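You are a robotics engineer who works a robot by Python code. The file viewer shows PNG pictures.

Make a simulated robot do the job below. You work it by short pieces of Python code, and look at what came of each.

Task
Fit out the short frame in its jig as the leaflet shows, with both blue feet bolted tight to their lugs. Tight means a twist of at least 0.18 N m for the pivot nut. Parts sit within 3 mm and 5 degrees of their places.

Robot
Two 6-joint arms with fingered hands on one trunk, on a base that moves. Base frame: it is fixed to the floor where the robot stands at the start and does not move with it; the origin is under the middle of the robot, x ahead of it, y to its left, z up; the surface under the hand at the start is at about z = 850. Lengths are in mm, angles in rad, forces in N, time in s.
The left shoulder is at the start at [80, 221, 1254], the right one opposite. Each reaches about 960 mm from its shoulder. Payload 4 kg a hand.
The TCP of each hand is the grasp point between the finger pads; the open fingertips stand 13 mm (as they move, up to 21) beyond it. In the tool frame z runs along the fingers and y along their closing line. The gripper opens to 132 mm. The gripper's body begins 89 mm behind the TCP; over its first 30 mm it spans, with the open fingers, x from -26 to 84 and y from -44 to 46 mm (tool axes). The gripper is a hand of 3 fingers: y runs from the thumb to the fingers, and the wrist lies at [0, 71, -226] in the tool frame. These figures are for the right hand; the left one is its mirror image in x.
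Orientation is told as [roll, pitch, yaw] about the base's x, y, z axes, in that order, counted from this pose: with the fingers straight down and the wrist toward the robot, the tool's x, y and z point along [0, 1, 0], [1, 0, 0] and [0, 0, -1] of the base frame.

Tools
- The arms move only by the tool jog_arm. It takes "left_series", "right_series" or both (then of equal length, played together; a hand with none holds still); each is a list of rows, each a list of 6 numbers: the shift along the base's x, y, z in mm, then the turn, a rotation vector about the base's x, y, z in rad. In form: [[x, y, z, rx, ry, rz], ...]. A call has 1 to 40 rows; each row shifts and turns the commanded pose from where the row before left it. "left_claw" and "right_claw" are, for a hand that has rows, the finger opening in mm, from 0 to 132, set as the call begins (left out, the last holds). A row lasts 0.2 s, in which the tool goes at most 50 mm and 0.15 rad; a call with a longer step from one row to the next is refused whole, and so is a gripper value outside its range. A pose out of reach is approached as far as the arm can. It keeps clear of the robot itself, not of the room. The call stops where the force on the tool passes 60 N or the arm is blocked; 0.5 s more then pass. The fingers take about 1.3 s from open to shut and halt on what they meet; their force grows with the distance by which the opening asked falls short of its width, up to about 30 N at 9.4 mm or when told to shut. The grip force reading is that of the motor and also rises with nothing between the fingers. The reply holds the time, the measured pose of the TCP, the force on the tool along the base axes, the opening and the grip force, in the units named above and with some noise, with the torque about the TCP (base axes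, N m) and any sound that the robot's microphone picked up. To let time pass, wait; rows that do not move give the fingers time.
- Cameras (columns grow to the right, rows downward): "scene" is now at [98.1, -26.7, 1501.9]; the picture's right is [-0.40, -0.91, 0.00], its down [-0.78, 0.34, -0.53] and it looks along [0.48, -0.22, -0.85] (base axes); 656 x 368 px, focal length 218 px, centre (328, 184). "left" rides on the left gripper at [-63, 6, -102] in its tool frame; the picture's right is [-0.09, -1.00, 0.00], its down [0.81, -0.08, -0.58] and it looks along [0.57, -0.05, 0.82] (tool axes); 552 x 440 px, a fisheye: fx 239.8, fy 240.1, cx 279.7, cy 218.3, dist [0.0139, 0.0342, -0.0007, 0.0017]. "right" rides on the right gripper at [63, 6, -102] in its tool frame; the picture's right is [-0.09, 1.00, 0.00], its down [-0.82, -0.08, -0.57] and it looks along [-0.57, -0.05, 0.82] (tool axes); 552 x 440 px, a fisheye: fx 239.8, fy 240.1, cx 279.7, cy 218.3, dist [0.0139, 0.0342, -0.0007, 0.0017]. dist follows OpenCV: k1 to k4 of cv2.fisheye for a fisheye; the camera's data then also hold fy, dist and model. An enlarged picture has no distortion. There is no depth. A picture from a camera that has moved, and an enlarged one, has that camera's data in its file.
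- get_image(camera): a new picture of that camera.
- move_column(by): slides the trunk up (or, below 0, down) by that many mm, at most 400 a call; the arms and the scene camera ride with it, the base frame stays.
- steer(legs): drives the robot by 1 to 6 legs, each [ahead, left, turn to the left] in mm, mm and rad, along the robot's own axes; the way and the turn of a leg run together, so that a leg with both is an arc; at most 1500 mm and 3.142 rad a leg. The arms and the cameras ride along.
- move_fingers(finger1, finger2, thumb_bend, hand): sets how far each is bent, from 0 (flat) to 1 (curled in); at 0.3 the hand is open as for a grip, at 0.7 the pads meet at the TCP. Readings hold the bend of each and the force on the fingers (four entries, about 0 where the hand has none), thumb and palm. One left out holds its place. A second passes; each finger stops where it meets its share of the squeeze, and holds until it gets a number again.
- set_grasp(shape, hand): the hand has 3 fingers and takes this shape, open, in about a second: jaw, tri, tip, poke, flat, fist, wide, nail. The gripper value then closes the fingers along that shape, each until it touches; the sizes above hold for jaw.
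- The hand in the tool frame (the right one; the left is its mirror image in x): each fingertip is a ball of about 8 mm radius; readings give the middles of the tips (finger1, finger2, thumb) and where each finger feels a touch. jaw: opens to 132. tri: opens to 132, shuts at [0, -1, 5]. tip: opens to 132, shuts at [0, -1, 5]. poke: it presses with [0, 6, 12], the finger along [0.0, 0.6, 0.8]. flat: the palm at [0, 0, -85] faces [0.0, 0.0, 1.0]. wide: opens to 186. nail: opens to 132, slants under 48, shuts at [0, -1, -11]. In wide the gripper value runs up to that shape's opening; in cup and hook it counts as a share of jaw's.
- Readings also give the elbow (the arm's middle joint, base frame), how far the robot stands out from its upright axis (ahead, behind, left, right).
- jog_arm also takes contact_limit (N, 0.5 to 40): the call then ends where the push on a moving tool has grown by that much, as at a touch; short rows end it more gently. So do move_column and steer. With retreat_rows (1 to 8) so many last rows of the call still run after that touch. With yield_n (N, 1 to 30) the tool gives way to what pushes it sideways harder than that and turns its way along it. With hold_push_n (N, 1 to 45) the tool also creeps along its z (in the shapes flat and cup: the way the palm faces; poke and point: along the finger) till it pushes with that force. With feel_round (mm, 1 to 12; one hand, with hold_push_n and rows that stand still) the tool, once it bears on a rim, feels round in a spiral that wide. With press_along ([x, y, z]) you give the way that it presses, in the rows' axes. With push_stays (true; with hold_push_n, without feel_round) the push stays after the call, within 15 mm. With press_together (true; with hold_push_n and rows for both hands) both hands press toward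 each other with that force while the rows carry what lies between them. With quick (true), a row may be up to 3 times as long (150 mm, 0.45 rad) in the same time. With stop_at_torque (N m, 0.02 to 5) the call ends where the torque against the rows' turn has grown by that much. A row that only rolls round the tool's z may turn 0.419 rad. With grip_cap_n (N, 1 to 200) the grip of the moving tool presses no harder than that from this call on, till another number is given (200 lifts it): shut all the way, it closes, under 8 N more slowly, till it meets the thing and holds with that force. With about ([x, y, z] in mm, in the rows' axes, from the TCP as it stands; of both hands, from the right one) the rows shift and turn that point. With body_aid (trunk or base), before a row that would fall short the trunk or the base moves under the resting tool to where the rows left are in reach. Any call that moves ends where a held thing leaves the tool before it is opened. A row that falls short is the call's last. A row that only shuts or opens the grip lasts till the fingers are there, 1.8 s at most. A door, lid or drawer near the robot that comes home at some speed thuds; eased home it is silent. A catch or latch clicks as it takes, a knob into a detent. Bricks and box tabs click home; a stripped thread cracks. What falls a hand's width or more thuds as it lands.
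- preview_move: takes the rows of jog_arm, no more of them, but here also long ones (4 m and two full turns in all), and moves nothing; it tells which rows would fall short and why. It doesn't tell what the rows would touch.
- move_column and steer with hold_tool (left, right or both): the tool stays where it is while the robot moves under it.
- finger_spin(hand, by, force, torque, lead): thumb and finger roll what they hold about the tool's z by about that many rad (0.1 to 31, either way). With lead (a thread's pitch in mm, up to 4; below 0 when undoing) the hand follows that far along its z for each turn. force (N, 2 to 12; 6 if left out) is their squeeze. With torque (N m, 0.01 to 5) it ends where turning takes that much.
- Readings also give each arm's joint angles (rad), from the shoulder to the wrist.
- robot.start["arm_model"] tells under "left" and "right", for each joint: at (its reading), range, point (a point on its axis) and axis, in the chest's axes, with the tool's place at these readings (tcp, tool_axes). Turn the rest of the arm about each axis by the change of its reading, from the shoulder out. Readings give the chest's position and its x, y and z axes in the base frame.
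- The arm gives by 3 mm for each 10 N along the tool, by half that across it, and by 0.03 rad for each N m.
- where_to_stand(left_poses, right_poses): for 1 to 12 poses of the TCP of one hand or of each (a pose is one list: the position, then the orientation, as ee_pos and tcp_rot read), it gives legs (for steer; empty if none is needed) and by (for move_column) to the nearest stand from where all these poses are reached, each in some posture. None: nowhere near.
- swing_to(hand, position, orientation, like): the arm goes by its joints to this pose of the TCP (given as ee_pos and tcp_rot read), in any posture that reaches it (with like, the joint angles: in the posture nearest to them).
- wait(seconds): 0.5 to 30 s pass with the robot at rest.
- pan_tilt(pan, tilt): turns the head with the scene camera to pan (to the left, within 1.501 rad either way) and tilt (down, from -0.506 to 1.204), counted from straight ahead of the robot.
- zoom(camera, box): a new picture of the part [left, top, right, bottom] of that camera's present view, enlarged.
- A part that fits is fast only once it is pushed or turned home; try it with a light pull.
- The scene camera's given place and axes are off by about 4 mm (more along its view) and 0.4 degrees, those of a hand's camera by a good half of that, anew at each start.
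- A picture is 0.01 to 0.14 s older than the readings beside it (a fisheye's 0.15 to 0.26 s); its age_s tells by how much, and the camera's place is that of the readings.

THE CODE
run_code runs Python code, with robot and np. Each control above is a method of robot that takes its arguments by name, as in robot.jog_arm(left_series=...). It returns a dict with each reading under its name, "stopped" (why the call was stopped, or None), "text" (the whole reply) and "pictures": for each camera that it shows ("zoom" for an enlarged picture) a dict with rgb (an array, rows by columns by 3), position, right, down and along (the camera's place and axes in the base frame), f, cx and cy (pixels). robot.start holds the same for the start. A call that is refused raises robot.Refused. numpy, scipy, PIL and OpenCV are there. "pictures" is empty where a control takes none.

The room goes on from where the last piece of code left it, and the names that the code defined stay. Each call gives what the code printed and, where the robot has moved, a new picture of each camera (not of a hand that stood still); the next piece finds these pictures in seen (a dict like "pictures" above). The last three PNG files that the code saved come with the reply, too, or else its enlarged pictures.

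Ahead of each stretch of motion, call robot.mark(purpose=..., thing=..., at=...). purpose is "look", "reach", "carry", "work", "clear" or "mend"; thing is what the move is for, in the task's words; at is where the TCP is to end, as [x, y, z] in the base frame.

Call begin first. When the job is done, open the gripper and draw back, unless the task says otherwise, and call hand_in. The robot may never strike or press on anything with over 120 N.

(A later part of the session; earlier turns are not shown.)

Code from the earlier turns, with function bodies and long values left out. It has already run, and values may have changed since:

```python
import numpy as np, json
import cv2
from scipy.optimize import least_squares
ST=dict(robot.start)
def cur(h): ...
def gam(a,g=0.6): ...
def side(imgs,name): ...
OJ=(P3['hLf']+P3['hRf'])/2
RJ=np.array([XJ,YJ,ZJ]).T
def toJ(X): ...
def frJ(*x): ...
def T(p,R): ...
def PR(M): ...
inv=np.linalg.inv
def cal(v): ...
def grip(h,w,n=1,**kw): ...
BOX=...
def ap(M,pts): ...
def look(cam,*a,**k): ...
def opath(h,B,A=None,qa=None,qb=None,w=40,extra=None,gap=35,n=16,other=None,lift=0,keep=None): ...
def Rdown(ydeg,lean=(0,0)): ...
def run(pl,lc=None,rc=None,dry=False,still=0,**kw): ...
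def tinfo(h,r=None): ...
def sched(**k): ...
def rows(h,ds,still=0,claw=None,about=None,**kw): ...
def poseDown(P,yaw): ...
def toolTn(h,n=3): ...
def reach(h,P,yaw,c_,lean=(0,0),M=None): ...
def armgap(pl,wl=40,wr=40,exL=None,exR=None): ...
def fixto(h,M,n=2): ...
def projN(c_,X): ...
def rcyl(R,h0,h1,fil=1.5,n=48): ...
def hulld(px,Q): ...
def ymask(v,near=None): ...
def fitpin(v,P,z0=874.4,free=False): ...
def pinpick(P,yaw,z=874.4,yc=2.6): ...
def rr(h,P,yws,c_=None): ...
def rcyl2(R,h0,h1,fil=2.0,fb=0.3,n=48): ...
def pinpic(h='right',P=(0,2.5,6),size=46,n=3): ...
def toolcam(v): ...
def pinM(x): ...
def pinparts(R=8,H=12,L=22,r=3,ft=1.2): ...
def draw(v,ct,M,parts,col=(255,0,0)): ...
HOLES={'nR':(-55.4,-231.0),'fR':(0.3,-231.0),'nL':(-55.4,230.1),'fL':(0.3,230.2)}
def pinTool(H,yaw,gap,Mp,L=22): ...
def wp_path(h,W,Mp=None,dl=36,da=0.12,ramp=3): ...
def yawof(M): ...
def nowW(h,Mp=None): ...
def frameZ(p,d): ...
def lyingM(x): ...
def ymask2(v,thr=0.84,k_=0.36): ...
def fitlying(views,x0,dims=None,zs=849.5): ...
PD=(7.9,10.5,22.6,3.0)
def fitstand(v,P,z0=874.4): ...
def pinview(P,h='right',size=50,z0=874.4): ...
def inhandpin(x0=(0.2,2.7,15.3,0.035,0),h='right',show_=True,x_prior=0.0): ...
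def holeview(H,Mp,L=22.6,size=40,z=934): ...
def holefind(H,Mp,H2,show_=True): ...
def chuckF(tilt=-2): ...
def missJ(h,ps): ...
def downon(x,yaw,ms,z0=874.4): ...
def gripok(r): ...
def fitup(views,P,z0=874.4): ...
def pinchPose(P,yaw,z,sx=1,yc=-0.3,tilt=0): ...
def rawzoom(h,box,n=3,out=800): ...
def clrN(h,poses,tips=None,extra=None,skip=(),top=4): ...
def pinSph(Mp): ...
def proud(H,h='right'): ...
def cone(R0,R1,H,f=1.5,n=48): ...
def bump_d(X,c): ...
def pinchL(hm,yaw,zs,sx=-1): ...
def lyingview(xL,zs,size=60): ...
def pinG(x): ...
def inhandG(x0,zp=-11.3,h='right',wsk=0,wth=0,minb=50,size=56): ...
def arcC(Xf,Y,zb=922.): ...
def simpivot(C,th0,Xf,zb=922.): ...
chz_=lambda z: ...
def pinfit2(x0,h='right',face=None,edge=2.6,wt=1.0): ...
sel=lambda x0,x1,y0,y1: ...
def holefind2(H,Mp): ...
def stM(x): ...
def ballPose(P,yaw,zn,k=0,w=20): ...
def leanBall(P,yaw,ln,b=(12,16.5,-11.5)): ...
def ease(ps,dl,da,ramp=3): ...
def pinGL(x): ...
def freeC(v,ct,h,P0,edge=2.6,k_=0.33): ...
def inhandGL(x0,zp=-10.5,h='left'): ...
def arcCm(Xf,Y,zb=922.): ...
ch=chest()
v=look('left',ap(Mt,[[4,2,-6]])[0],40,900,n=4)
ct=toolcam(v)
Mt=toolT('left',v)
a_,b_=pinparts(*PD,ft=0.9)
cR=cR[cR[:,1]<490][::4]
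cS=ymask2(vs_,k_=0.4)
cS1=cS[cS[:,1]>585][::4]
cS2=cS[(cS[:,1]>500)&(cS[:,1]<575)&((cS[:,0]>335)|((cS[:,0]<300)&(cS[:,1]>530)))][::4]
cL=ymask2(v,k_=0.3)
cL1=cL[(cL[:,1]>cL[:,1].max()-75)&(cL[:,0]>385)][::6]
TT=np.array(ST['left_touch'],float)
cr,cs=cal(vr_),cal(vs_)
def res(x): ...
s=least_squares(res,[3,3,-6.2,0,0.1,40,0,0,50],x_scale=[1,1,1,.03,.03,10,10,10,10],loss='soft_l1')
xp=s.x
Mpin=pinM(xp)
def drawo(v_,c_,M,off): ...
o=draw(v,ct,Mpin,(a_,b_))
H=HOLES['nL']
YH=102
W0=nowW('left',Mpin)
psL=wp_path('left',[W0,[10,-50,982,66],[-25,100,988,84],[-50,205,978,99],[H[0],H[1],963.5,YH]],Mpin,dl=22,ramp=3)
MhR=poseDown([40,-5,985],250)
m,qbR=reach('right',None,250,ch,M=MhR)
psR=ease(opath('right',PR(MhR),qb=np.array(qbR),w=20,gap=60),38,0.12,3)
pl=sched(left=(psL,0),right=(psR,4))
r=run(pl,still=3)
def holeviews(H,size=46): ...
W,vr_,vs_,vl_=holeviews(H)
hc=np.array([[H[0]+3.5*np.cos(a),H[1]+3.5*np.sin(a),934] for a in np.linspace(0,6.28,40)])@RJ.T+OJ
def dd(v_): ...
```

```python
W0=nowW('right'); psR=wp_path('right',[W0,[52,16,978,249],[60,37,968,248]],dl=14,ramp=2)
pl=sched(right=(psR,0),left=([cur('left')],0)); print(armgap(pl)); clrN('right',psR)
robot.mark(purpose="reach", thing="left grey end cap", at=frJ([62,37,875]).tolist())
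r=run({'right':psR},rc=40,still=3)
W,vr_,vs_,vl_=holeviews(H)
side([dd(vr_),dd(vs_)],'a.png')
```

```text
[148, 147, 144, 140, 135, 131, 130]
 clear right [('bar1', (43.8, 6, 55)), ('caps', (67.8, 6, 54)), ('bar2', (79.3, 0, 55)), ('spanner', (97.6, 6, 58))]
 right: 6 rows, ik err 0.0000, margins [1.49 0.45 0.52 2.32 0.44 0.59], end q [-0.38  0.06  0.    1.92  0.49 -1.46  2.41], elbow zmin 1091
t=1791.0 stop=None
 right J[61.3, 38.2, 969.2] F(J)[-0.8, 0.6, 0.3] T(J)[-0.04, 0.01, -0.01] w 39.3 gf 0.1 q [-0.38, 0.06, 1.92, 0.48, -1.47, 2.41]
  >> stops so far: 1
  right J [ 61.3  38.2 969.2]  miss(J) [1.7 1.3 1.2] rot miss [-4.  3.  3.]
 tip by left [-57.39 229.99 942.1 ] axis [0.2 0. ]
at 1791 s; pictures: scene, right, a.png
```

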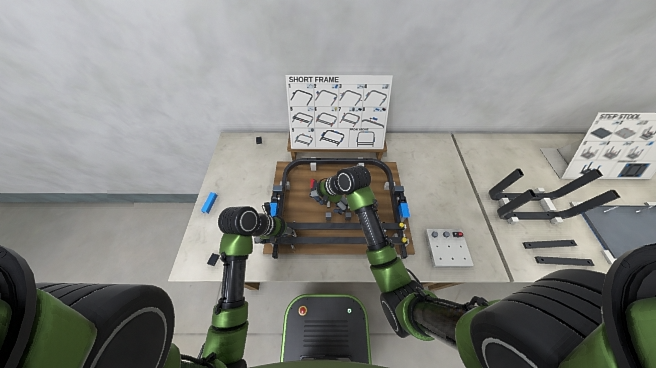

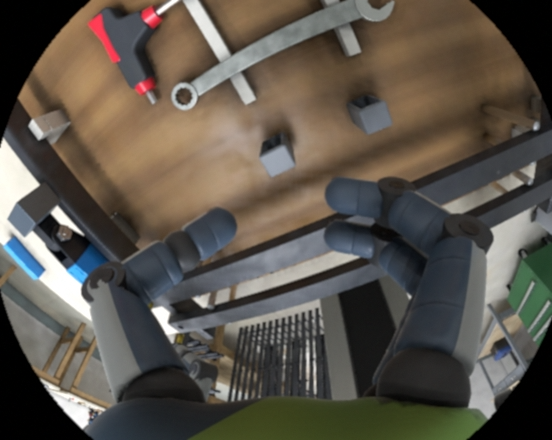

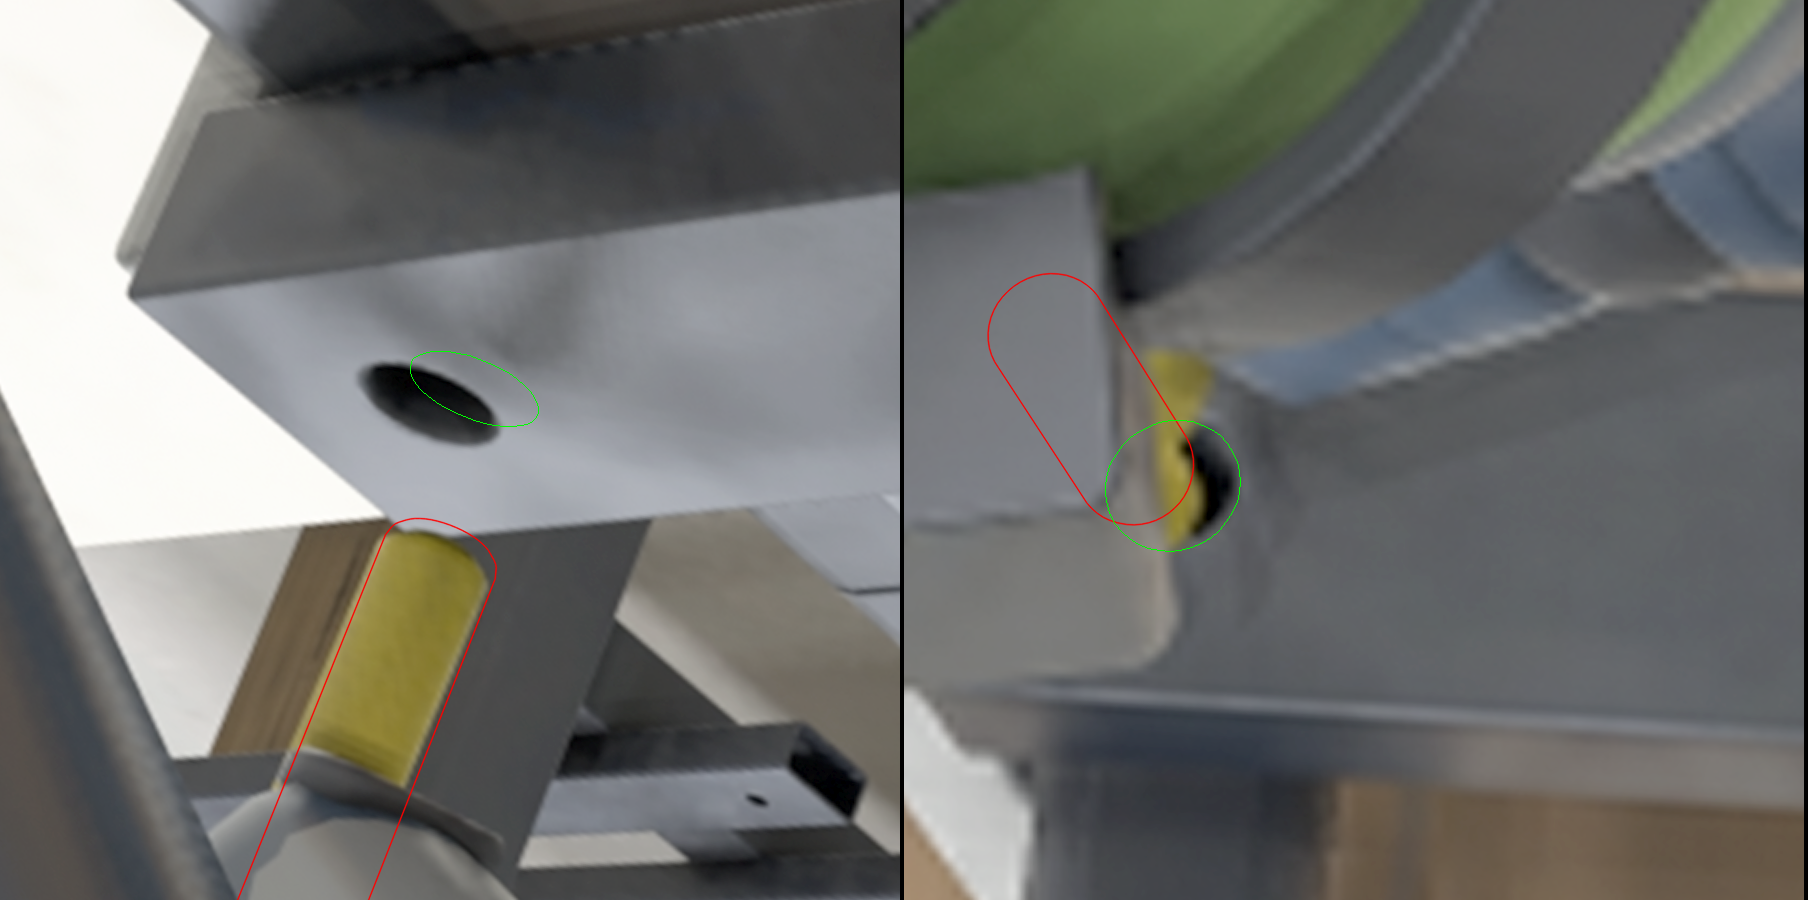

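```python
def holeoff(v_,H,rad=3.6):
    g=cv2.GaussianBlur(v_['rgb'].astype(np.float32).mean(2),(0,0),2); c_=cal(v_); q=projN(c_,[frJ([H[0],H[1],934])])[0]
    x0,y0=int(q[0])-130,int(q[1])-70; sub=g[y0:y0+160,x0:x0+240]; th_=0.62*np.median(sub); m=(sub<th_).astype(np.uint8)
    n,lab,st,cen=cv2.connectedComponentsWithStats(m); k=1+np.argmax(st[1:,4]); c=cv2.findContours((lab==k).astype(np.uint8),0,1)[0][0][:,0]
    el=cv2.fitEllipse(c.astype(np.float32)); print(' hole',np.round(el[0],1)+[x0,y0],np.round(el[1],1)); return np.array(el[0])+[x0+.5,y0+.5]-q
offR=holeoff(vr_,H); print(offR)
cr,cs=cal(vr_),cal(vs_); cR=ymask2(vr_,k_=0.33); cR=cR[cR[:,1]<735][::4]
SP=np.array([(1191,462),(1200,480),(1204,498),(1200,518),(1190,535),(1176,546)],float)-[904,0]; offS=np.array([-6,-2.])
def res(x):
    M=T(W[:3,3]+RJ@x[:3],W[:3,:3]); return np.r_[hulld(projN(cr,ap(M,b_))+offR,cR)/6,hulld(projN(cs,ap(M,b_))+offS,SP)/3]
s=least_squares(res,[-1.5,-1,0],loss='soft_l1'); tipE=toJ(ap(W,[[0,0,22.6]])[0])+s.x; print(s.x.round(2),'tip - hole',(tipE-[H[0],H[1],934]).round(2),np.sqrt(np.mean(s.fun**2)))
```

```text
hole [429.4 402.6] [ 61.  142.3]
[-43.88  14.36]
[-1.28 -0.74 -0.95] tip - hole [-3.27 -0.85  7.15] 0.3401461683932676
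at 1791 s; pictures: none, as the robot has not moved
```

```python
r=rows('left',[(1.3,0.4,-1.5),(1.2,0.3,-1.7),(0.5,0.2,-1.6)],still=3); tinfo('left',r)
W,vr_,vs_,vl_=holeviews(H); offR=holeoff(vr_,H)
side([dd(vr_),dd(vs_)],'a.png')
```

```text
t=1792.3 stop=None
 left J[-49.0, 231.7, 954.2] F(J)[0.4, 0.7, 0.3] T(J)[0.03, -0.01, -0.01] w 4.5 gf 5.9 q [-0.01, -0.35, 2.28, 0.54, -1.67, 1.88]
  >> stops so far: 1
  tipsJ [[-39.9, 235.4, 968.3], [-64.6, 239.6, 964.3], [-47.2, 217.9, 963.7]] TCP [-49.4 231.6 953.9]
   ['left_touch: [[-5.3, 2.8, -13.1], [8.4, 8.6, -11.1], [2.5, -4.6, -11.5]]'] tips [[-11.6, 3.4, -12.9], [12.1, 12.3, -10.4], [-0.5, -12.6, -11.4]] F [0.8, 4.6, 0.0, 0.0, 4.5, 0.1]
 tip by left [-53.69 232.15 936.68] axis [ 0.2 -0. ]
 hole [428.1 393.9] [ 94.8 141.4]
at 1792 s; pictures: scene, left, a.png
```

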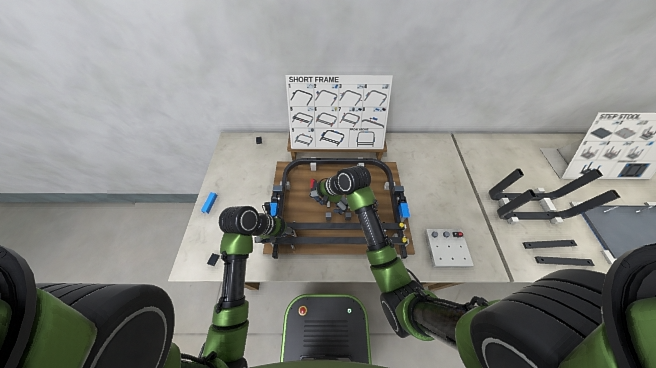

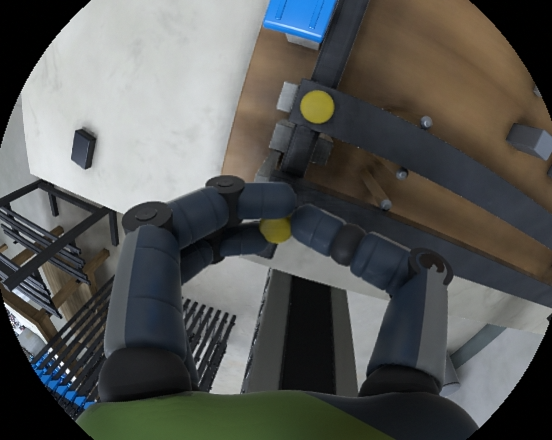

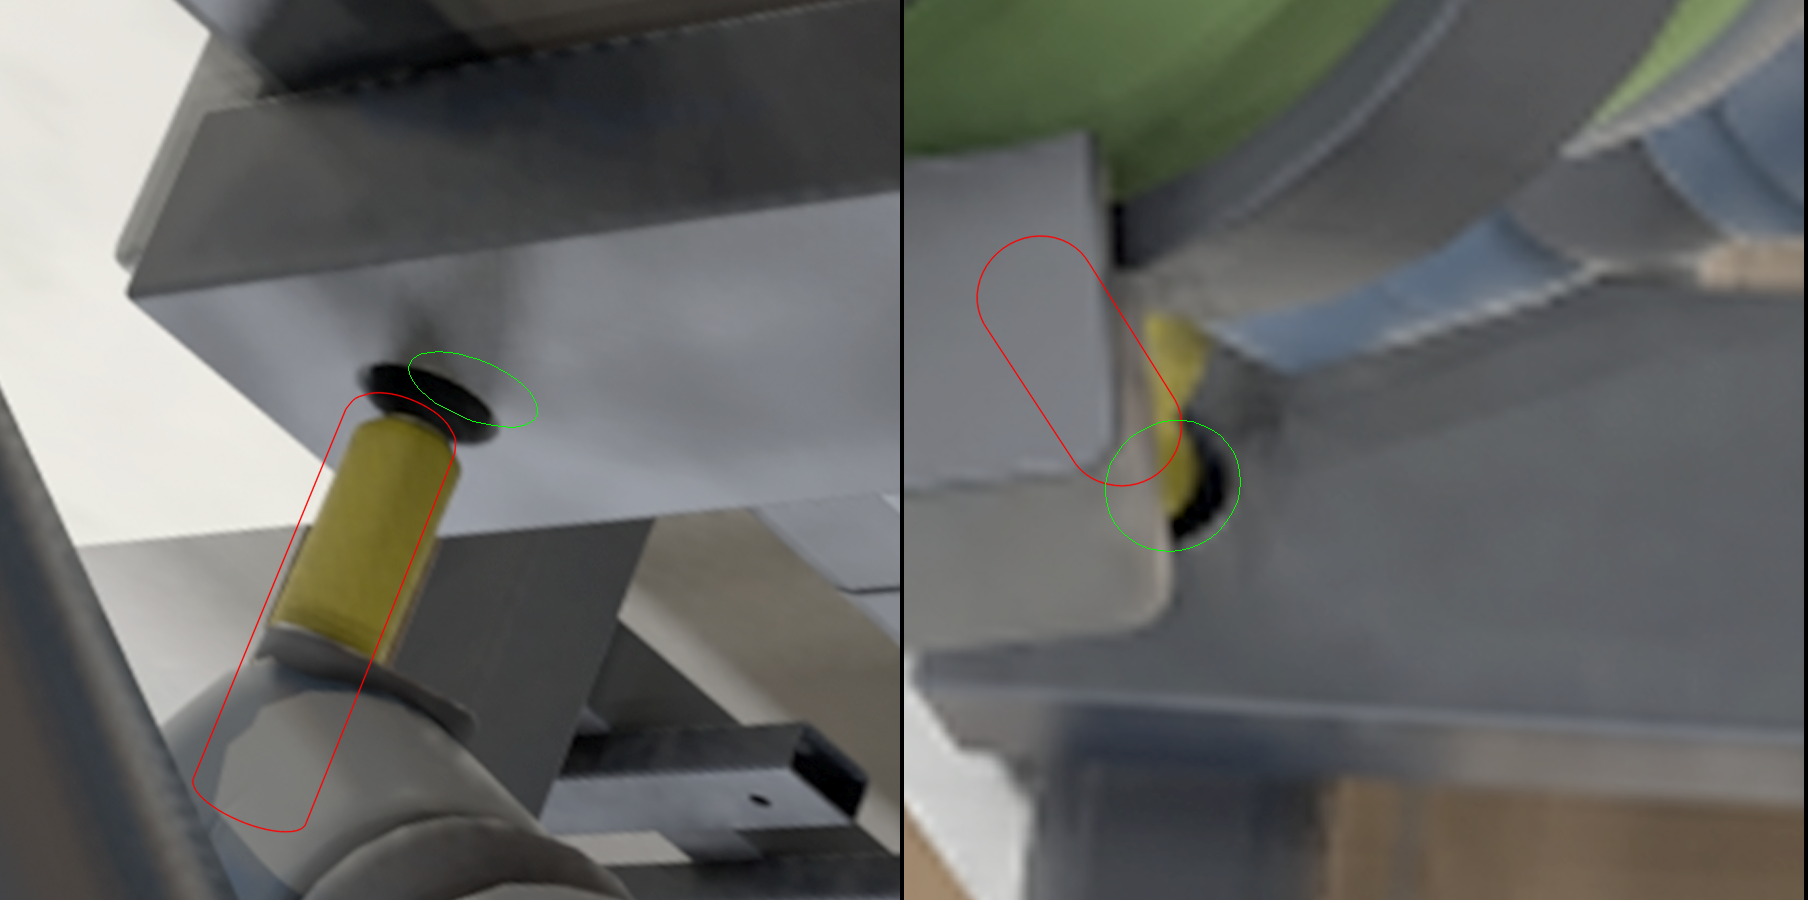

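```python
z0=toJ(cur('left')[0])[2]
r=rows('left',[(0,-0.4,-1.3),(0,0,-1.5),(0,0,-1.5),(0,0,-2)]+[(0,0,-3)]*3+[(0,0,-1.6)]*4,contact_limit=3); tinfo('left',r); print('went',z0-toJ(cur('left')[0])[2])
W,vr_,vs_,vl_=holeviews(H)
side([dd(vr_),dd(vl_)],'a.png')
```

```text
t=1795.3 stop=stopped in row 11 (left hand): the force on the tool changed by as much as was asked; the commanded pose now lies on the row's line, as far along as the tool got
 left J[-49.8, 231.3, 934.1] F(J)[-1.6, -0.2, -0.5] T(J)[-0.01, -0.0, 0.01] w 3.6 gf 6.2 q [-0.01, -0.36, 2.23, 0.54, -1.62, 1.85]
  >> stops so far: 1 | stopped in row 11 (left hand): the force on the tool changed by as much as was asked; the commanded pose now lies on the row's line, as far along as the tool got
  tipsJ [[-39.9, 234.9, 948.3], [-65.9, 240.1, 945.0], [-47.2, 217.4, 943.7]] TCP [-49.4 231.1 933.9]
   ['left_touch: [[-4.8, 2.7, -12.9], [8.2, 8.1, -11.0], [2.3, -5.0, -11.2]]'] tips [[-11.6, 3.4, -12.9], [13.1, 13.6, -11.0], [-0.5, -12.6, -11.4]] F [1.1, 5.2, 0.1, 0.0, 4.9, 0.0]
went 20.100000000000023
 tip by left [-53.69 231.67 916.67] axis [0.2 0.1]
at 1795 s; pictures: scene, left, a.png
```

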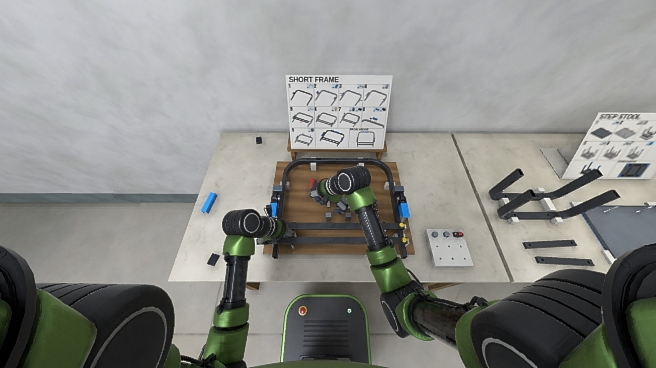

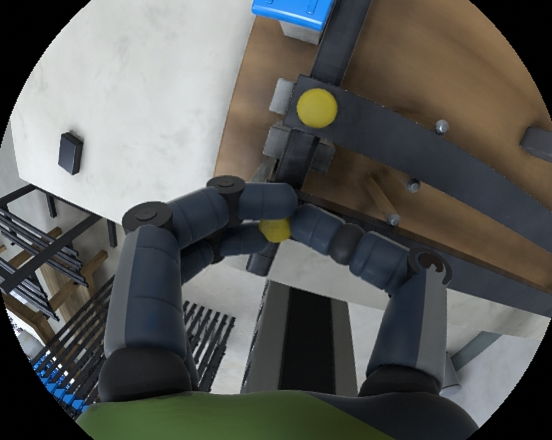

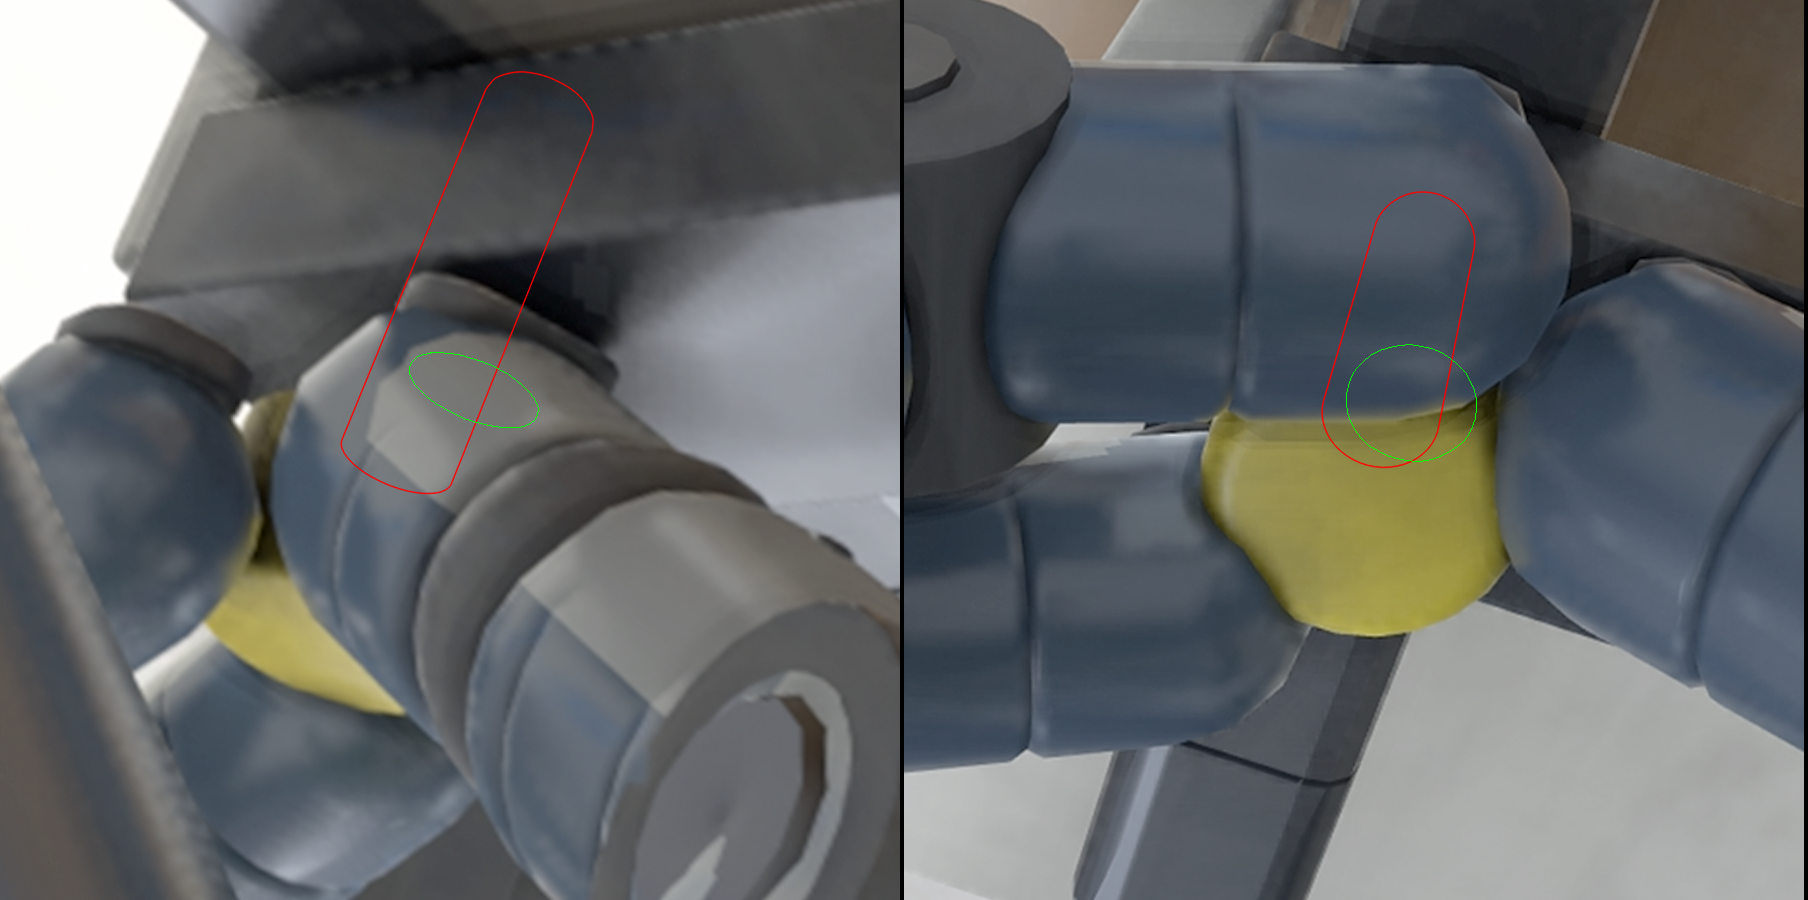

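```python
robot.mark(purpose="work", thing="yellow pin", at=frJ([-49.5,231,933]).tolist())
r=grip('left',20,3); tinfo('left',r)
P=frJ([H[0],H[1],940]); vr_=look('right',P,46,900,n=3); vl_=look('left',P,46,900,n=3)
c2=dict(cal(vr_)); c2['cx']+=-43.9; c2['cy']+=14.4
side([draw(vr_,c2,poseDown([H[0],H[1],934],0),(a_,)),draw(vl_,cal(vl_),poseDown([-53.9,231.3,934],0),(a_,))],'a.png')
```

```text
t=1797.4 stop=None
 left J[-48.9, 230.2, 936.0] F(J)[-0.2, -0.9, 4.0] T(J)[-0.08, 0.04, 0.0] w 21.4 gf 0.1 q [-0.01, -0.36, 2.23, 0.54, -1.62, 1.85]
  >> stops so far: 1
  tips [[-12.3, 16.5, -10.9], [12.0, 18.3, -11.0], [0.4, -21.0, -12.1]] forces [0.0, 0.1, 0.1, 0.0, 4.0, 0.1]
  tipsJ [[-41.3, 246.7, 949.7], [-65.3, 243.7, 947.4], [-45.9, 207.7, 945.1]] TCP [-48.9 229.8 935.7]
   ['left_touch: [-, -, [5.3, -19.9, -0.9]]'] tips [[-12.3, 16.5, -10.9], [12.0, 18.3, -11.0], [0.4, -21.0, -12.1]] F [0.0, 0.1, 0.1, 0.0, 4.0, 0.1]
at 1797 s; pictures: scene, left, a.png
```

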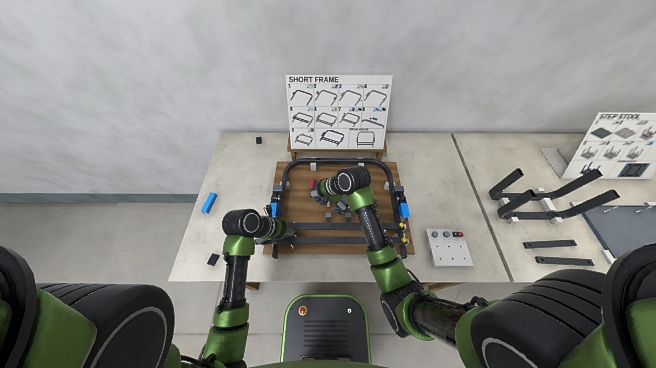

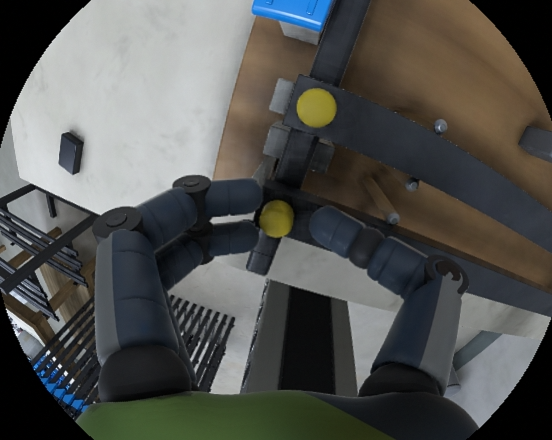

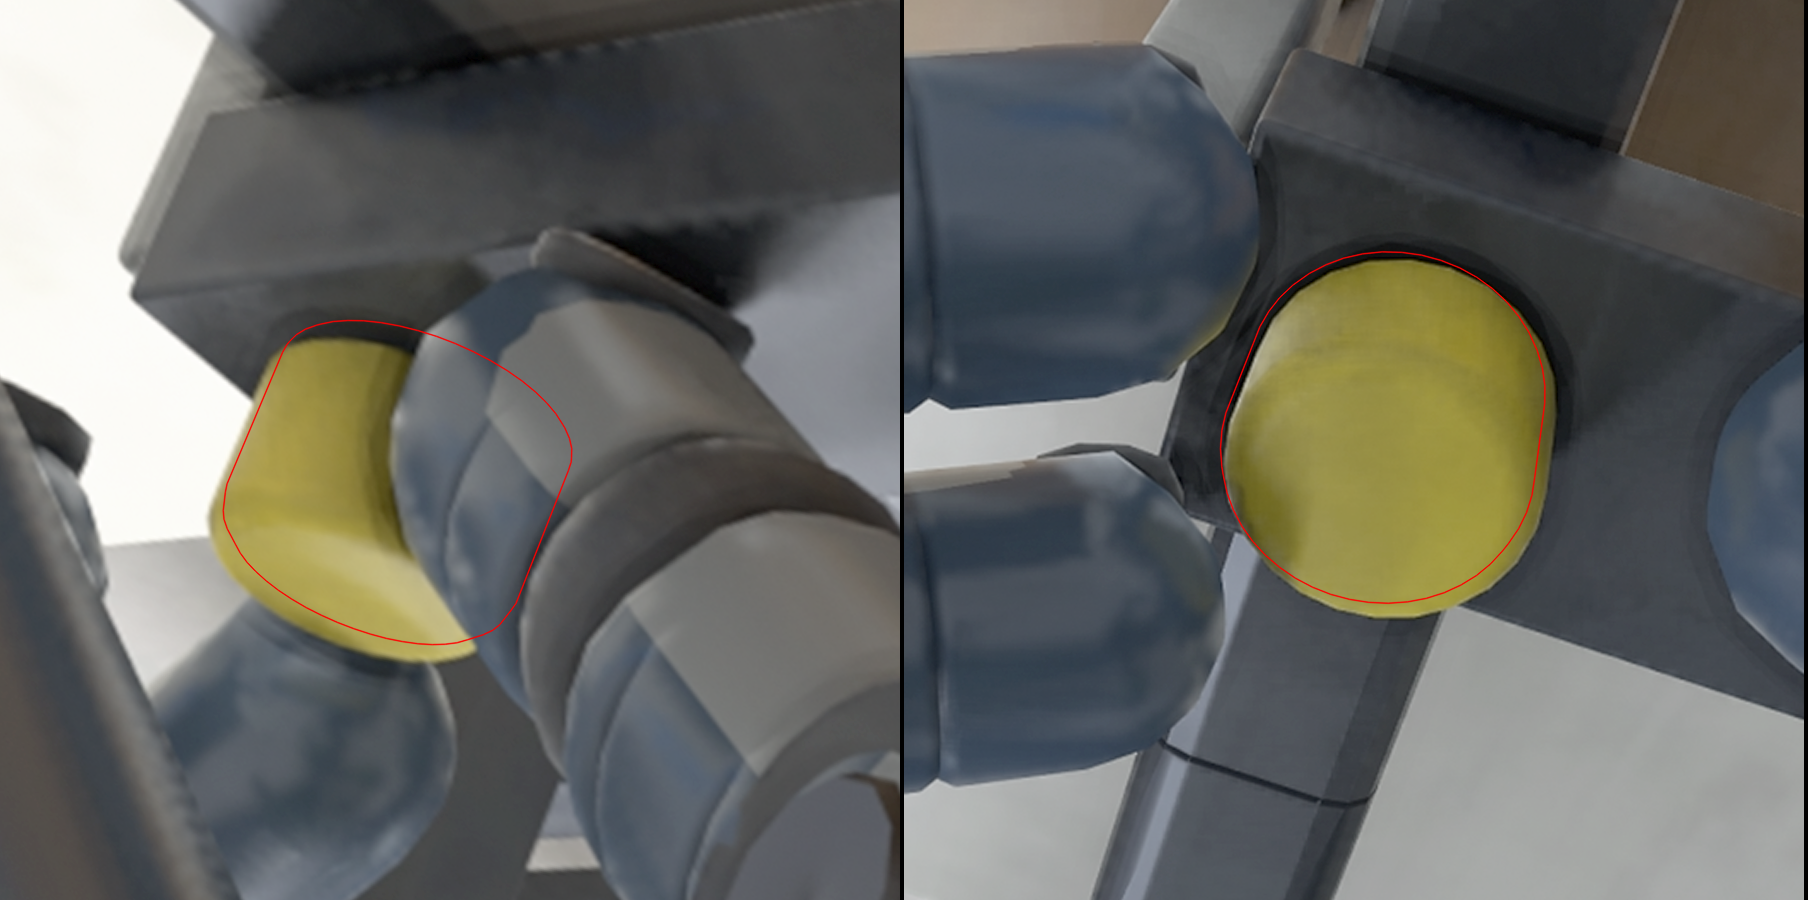

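```python
Rm=Rdown(102); Mq=T(frJ([-53.9,231.0,937.3])-Rm@[3.3,1.8,0],Rm); e,rv=fixto('left',Mq)
r=rows('left',[(e[0]*0.3,e[1]*0.3,e[2]*0.6,*(rv*0.3)),(e[0]*0.4,e[1]*0.4,e[2]*0.3,*(rv*0.4)),(e[0]*0.3,e[1]*0.3,e[2]*0.1,*(rv*0.3))],still=0)
r=grip('left',0,2,grip_cap_n=7); tinfo('left',r)
r=rows('left',[(0,0,-1.1)]*7,contact_limit=9); tinfo('left',r)
vr_=look('right',P,46,900,n=3); vl_=look('left',P,46,900,n=3); c2=dict(cal(vr_)); c2['cx']+=-43.9; c2['cy']+=14.4
side([draw(vr_,c2,poseDown([H[0],H[1],934],0),(a_,)),draw(vl_,cal(vl_),poseDown([-53.9,231.3,934],0),(a_,))],'a.png')
```

```text
to go [-1.4 -0.   1.5] [-139.   80.    3.]
t=1798.4 stop=None
 left J[-51.8, 231.6, 935.4] F(J)[0.8, -0.2, -0.1] T(J)[0.0, -0.02, 0.02] w 20.1 gf 0.0 q [0.11, -0.31, 2.17, 0.7, -1.74, 1.84]
  >> stops so far: 1
t=1799.9 stop=None
 left J[-51.4, 229.6, 937.0] F(J)[-0.1, -0.2, 0.8] T(J)[0.06, 0.04, 0.03] w 4.4 gf 5.4 q [0.11, -0.31, 2.18, 0.7, -1.74, 1.84]
  >> stops so far: 1
  tips [[-11.9, 5.4, -11.9], [12.6, 13.8, -11.1], [-0.6, -11.0, -12.1]] forces [0.0, 4.8, 0.0, 0.0, 3.8, 0.0]
  tipsJ [[-40.3, 237.8, 948.5], [-66.0, 241.0, 947.8], [-48.0, 219.4, 948.6]] TCP [-50.9 230.1 936.6]
   ['left_touch: [-, [6.9, 8.0, -4.5], [0.8, -5.5, -8.2]]'] tips [[-11.9, 5.4, -11.9], [12.6, 13.8, -11.1], [-0.6, -11.0, -12.1]] F [0.0, 4.8, 0.0, 0.0, 3.8, 0.0]
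t=1802.0 stop=stopped in row 7 (left hand): the force on the tool changed by as much as was asked; the commanded pose now lies on the row's line, as far along as the tool got
 left J[-51.0, 229.4, 932.9] F(J)[0.3, -1.3, 1.1] T(J)[0.05, 0.03, 0.03] w 5.4 gf 6.9 q [0.11, -0.31, 2.17, 0.7, -1.73, 1.84]
  >> heard: snap | stops so far: 1 | stopped in row 7 (left hand): the force on the tool changed by as much as was asked; the commanded pose now lies on the row's line, as far along as the tool got
  tipsJ [[-39.6, 236.5, 945.7], [-65.1, 241.0, 943.3], [-49.0, 217.1, 947.0]] TCP [-51.2 229.3 933.2]
   ['left_touch: [[-5.1, 4.0, -10.0], [6.8, 8.4, -3.6], [0.9, -5.0, -10.1]]'] tips [[-12.7, 4.7, -12.5], [11.3, 14.4, -10.0], [0.5, -12.3, -13.8]] F [0.8, 5.4, 0.0, 0.1, 6.5, 0.0]
at 1802 s; pictures: scene, left, a.png
```

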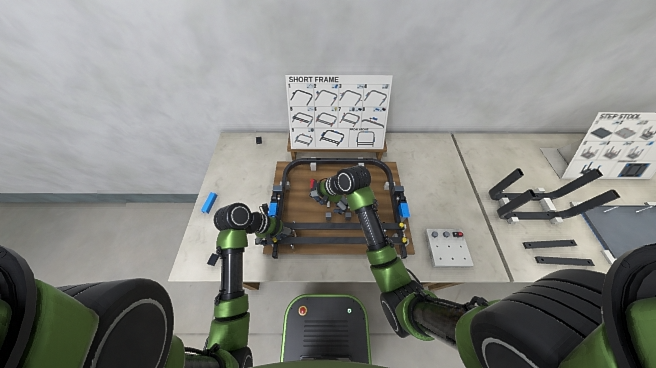

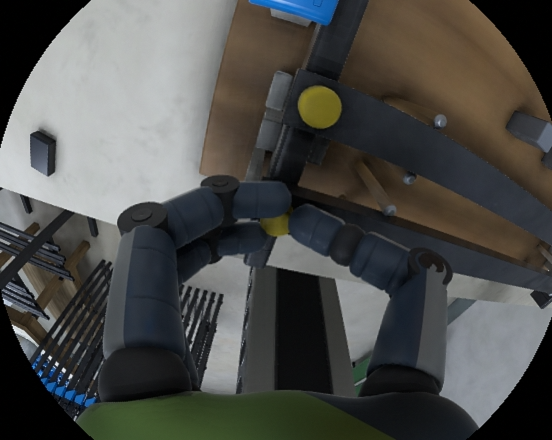

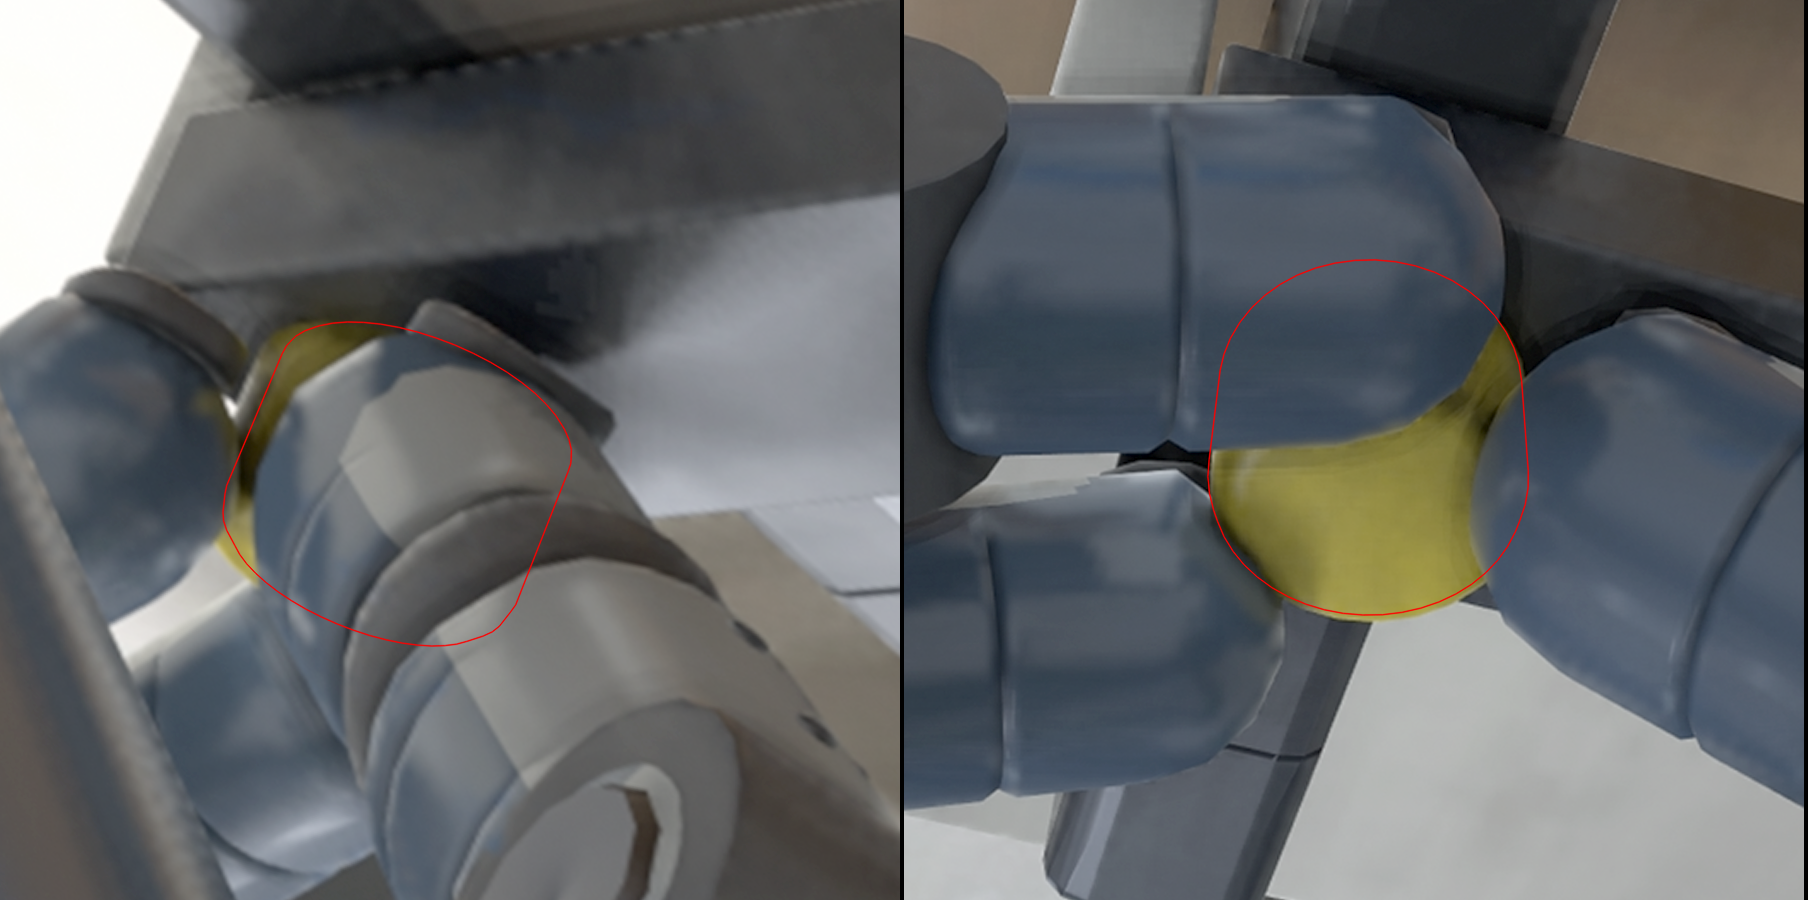

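```python
r=rows('left',[(0,0,1.6)]*4,still=2); tinfo('left',r)
BOX['pinnL']=([-63.5,222,934],[-46,239,944.6])
vr_=look('right',P,46,900,n=3); c2=dict(cal(vr_)); c2['cx']+=-43.9; c2['cy']+=14.4
side([draw(vr_,c2,poseDown([H[0],H[1],934],0),(a_,))],'a.png')
vc=look('right',frJ([62,37,880]),70,900,n=3); vc2=look('right',frJ([62,-37,880]),70,900,n=3); side([gam(vc['rgb'],0.7),gam(vc2['rgb'],0.7)],'b.png')
```

```text
t=1804.1 stop=stopped in row 6 (left hand): the held thing left the tool; the commanded pose is now the measured one
 left J[-52.1, 230.7, 938.9] F(J)[-3.5, 1.8, 0.9] T(J)[0.04, 0.03, 0.01] w 3.4 gf 5.1 q [0.11, -0.3, 2.18, 0.7, -1.75, 1.85]
  >> stops so far: 1 | stopped in row 6 (left hand): the held thing left the tool; the commanded pose is now the measured one
  tipsJ [[-41.0, 238.6, 951.3], [-66.5, 239.8, 948.7], [-49.3, 221.4, 952.8]] TCP [-51.8 230.4 939.2]
   ['left_touch: [-, [6.9, 7.0, -3.1], [2.1, -6.4, -3.3]]'] tips [[-12.2, 5.8, -12.1], [12.5, 12.2, -9.4], [-0.5, -9.3, -13.6]] F [0.0, 4.7, 0.1, 0.0, 2.0, 0.0]
at 1804 s; pictures: scene, left, a.png, b.png
```

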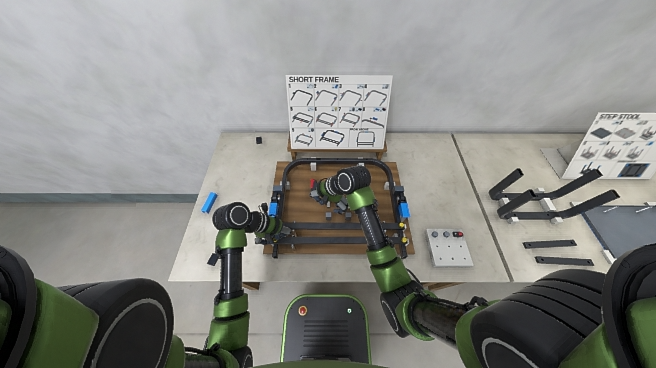

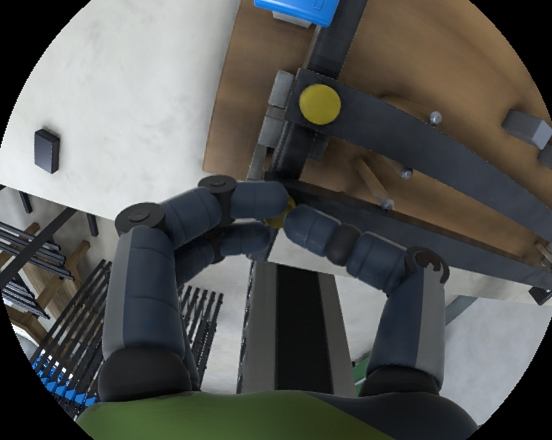

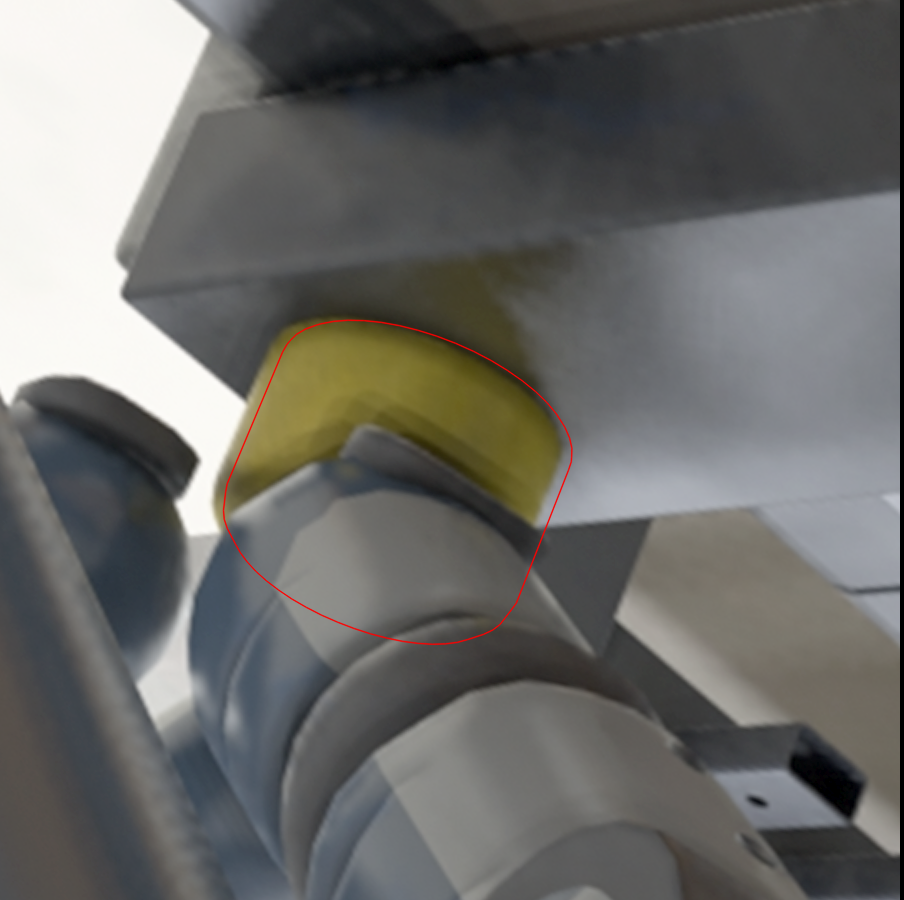

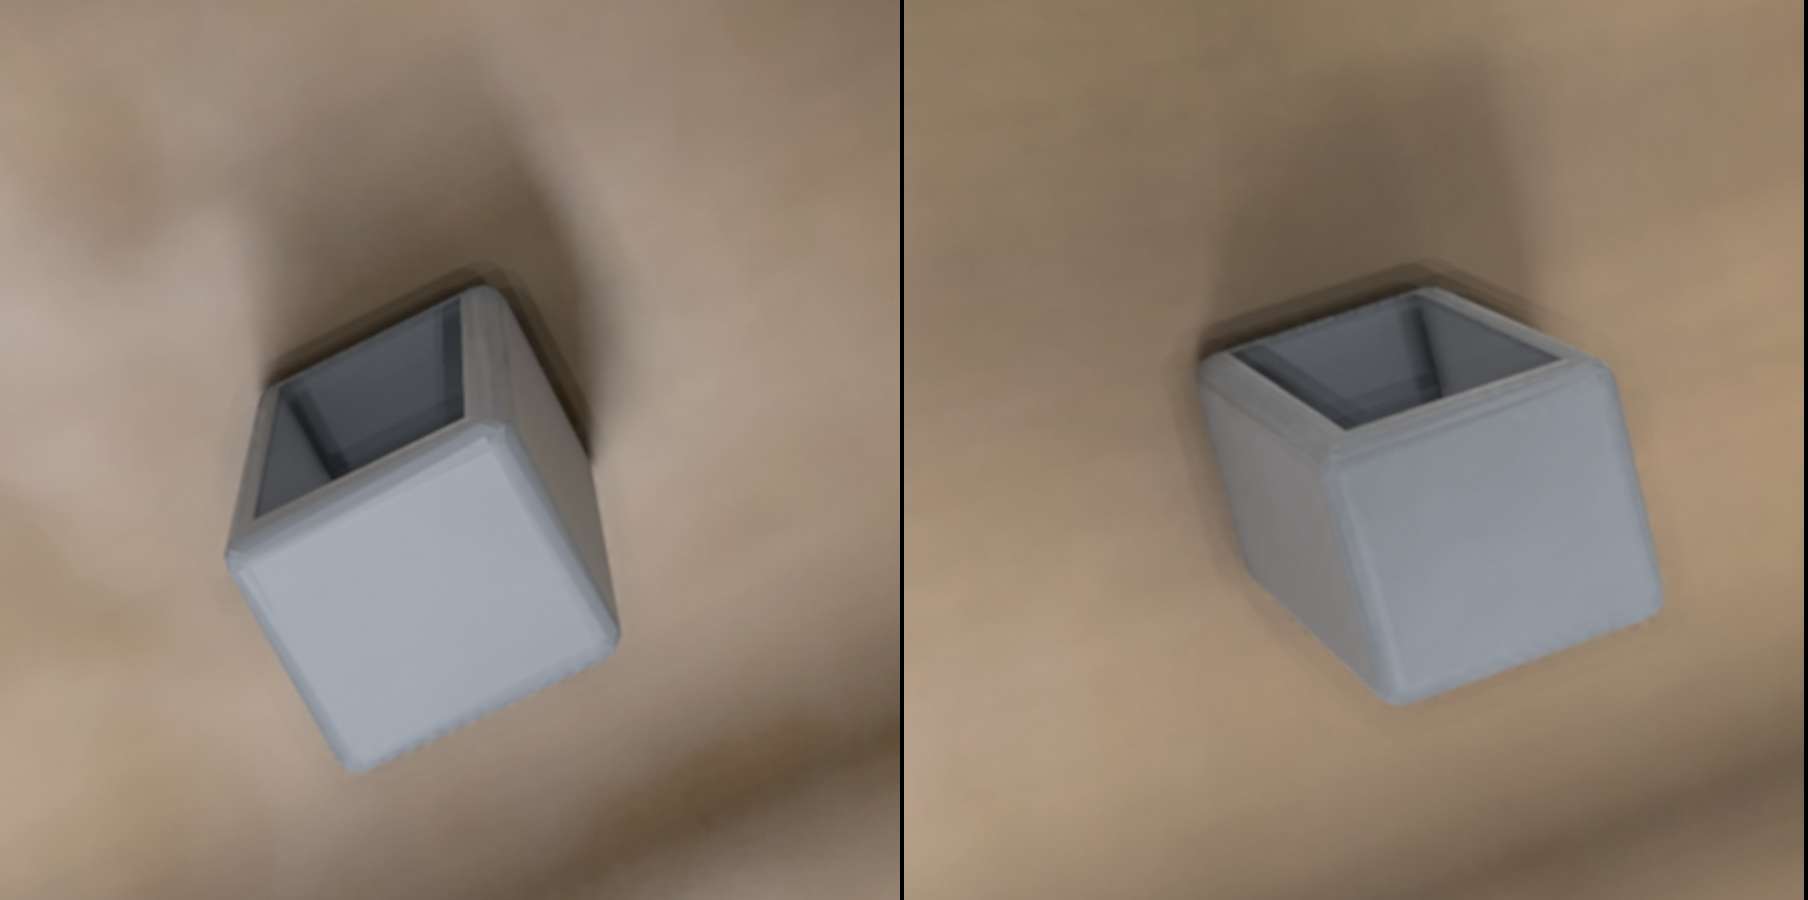

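```python
a=rawzoom('scene',[286,108,340,150],4,950); b=rawzoom('scene',[338,108,392,150],4,950)
side([a,b],'a.png')
a=rawzoom('scene',[334,100,392,130],4,1500); side([a],'b.png')
```

```text
at 1804 s; pictures: a.png, b.png
```

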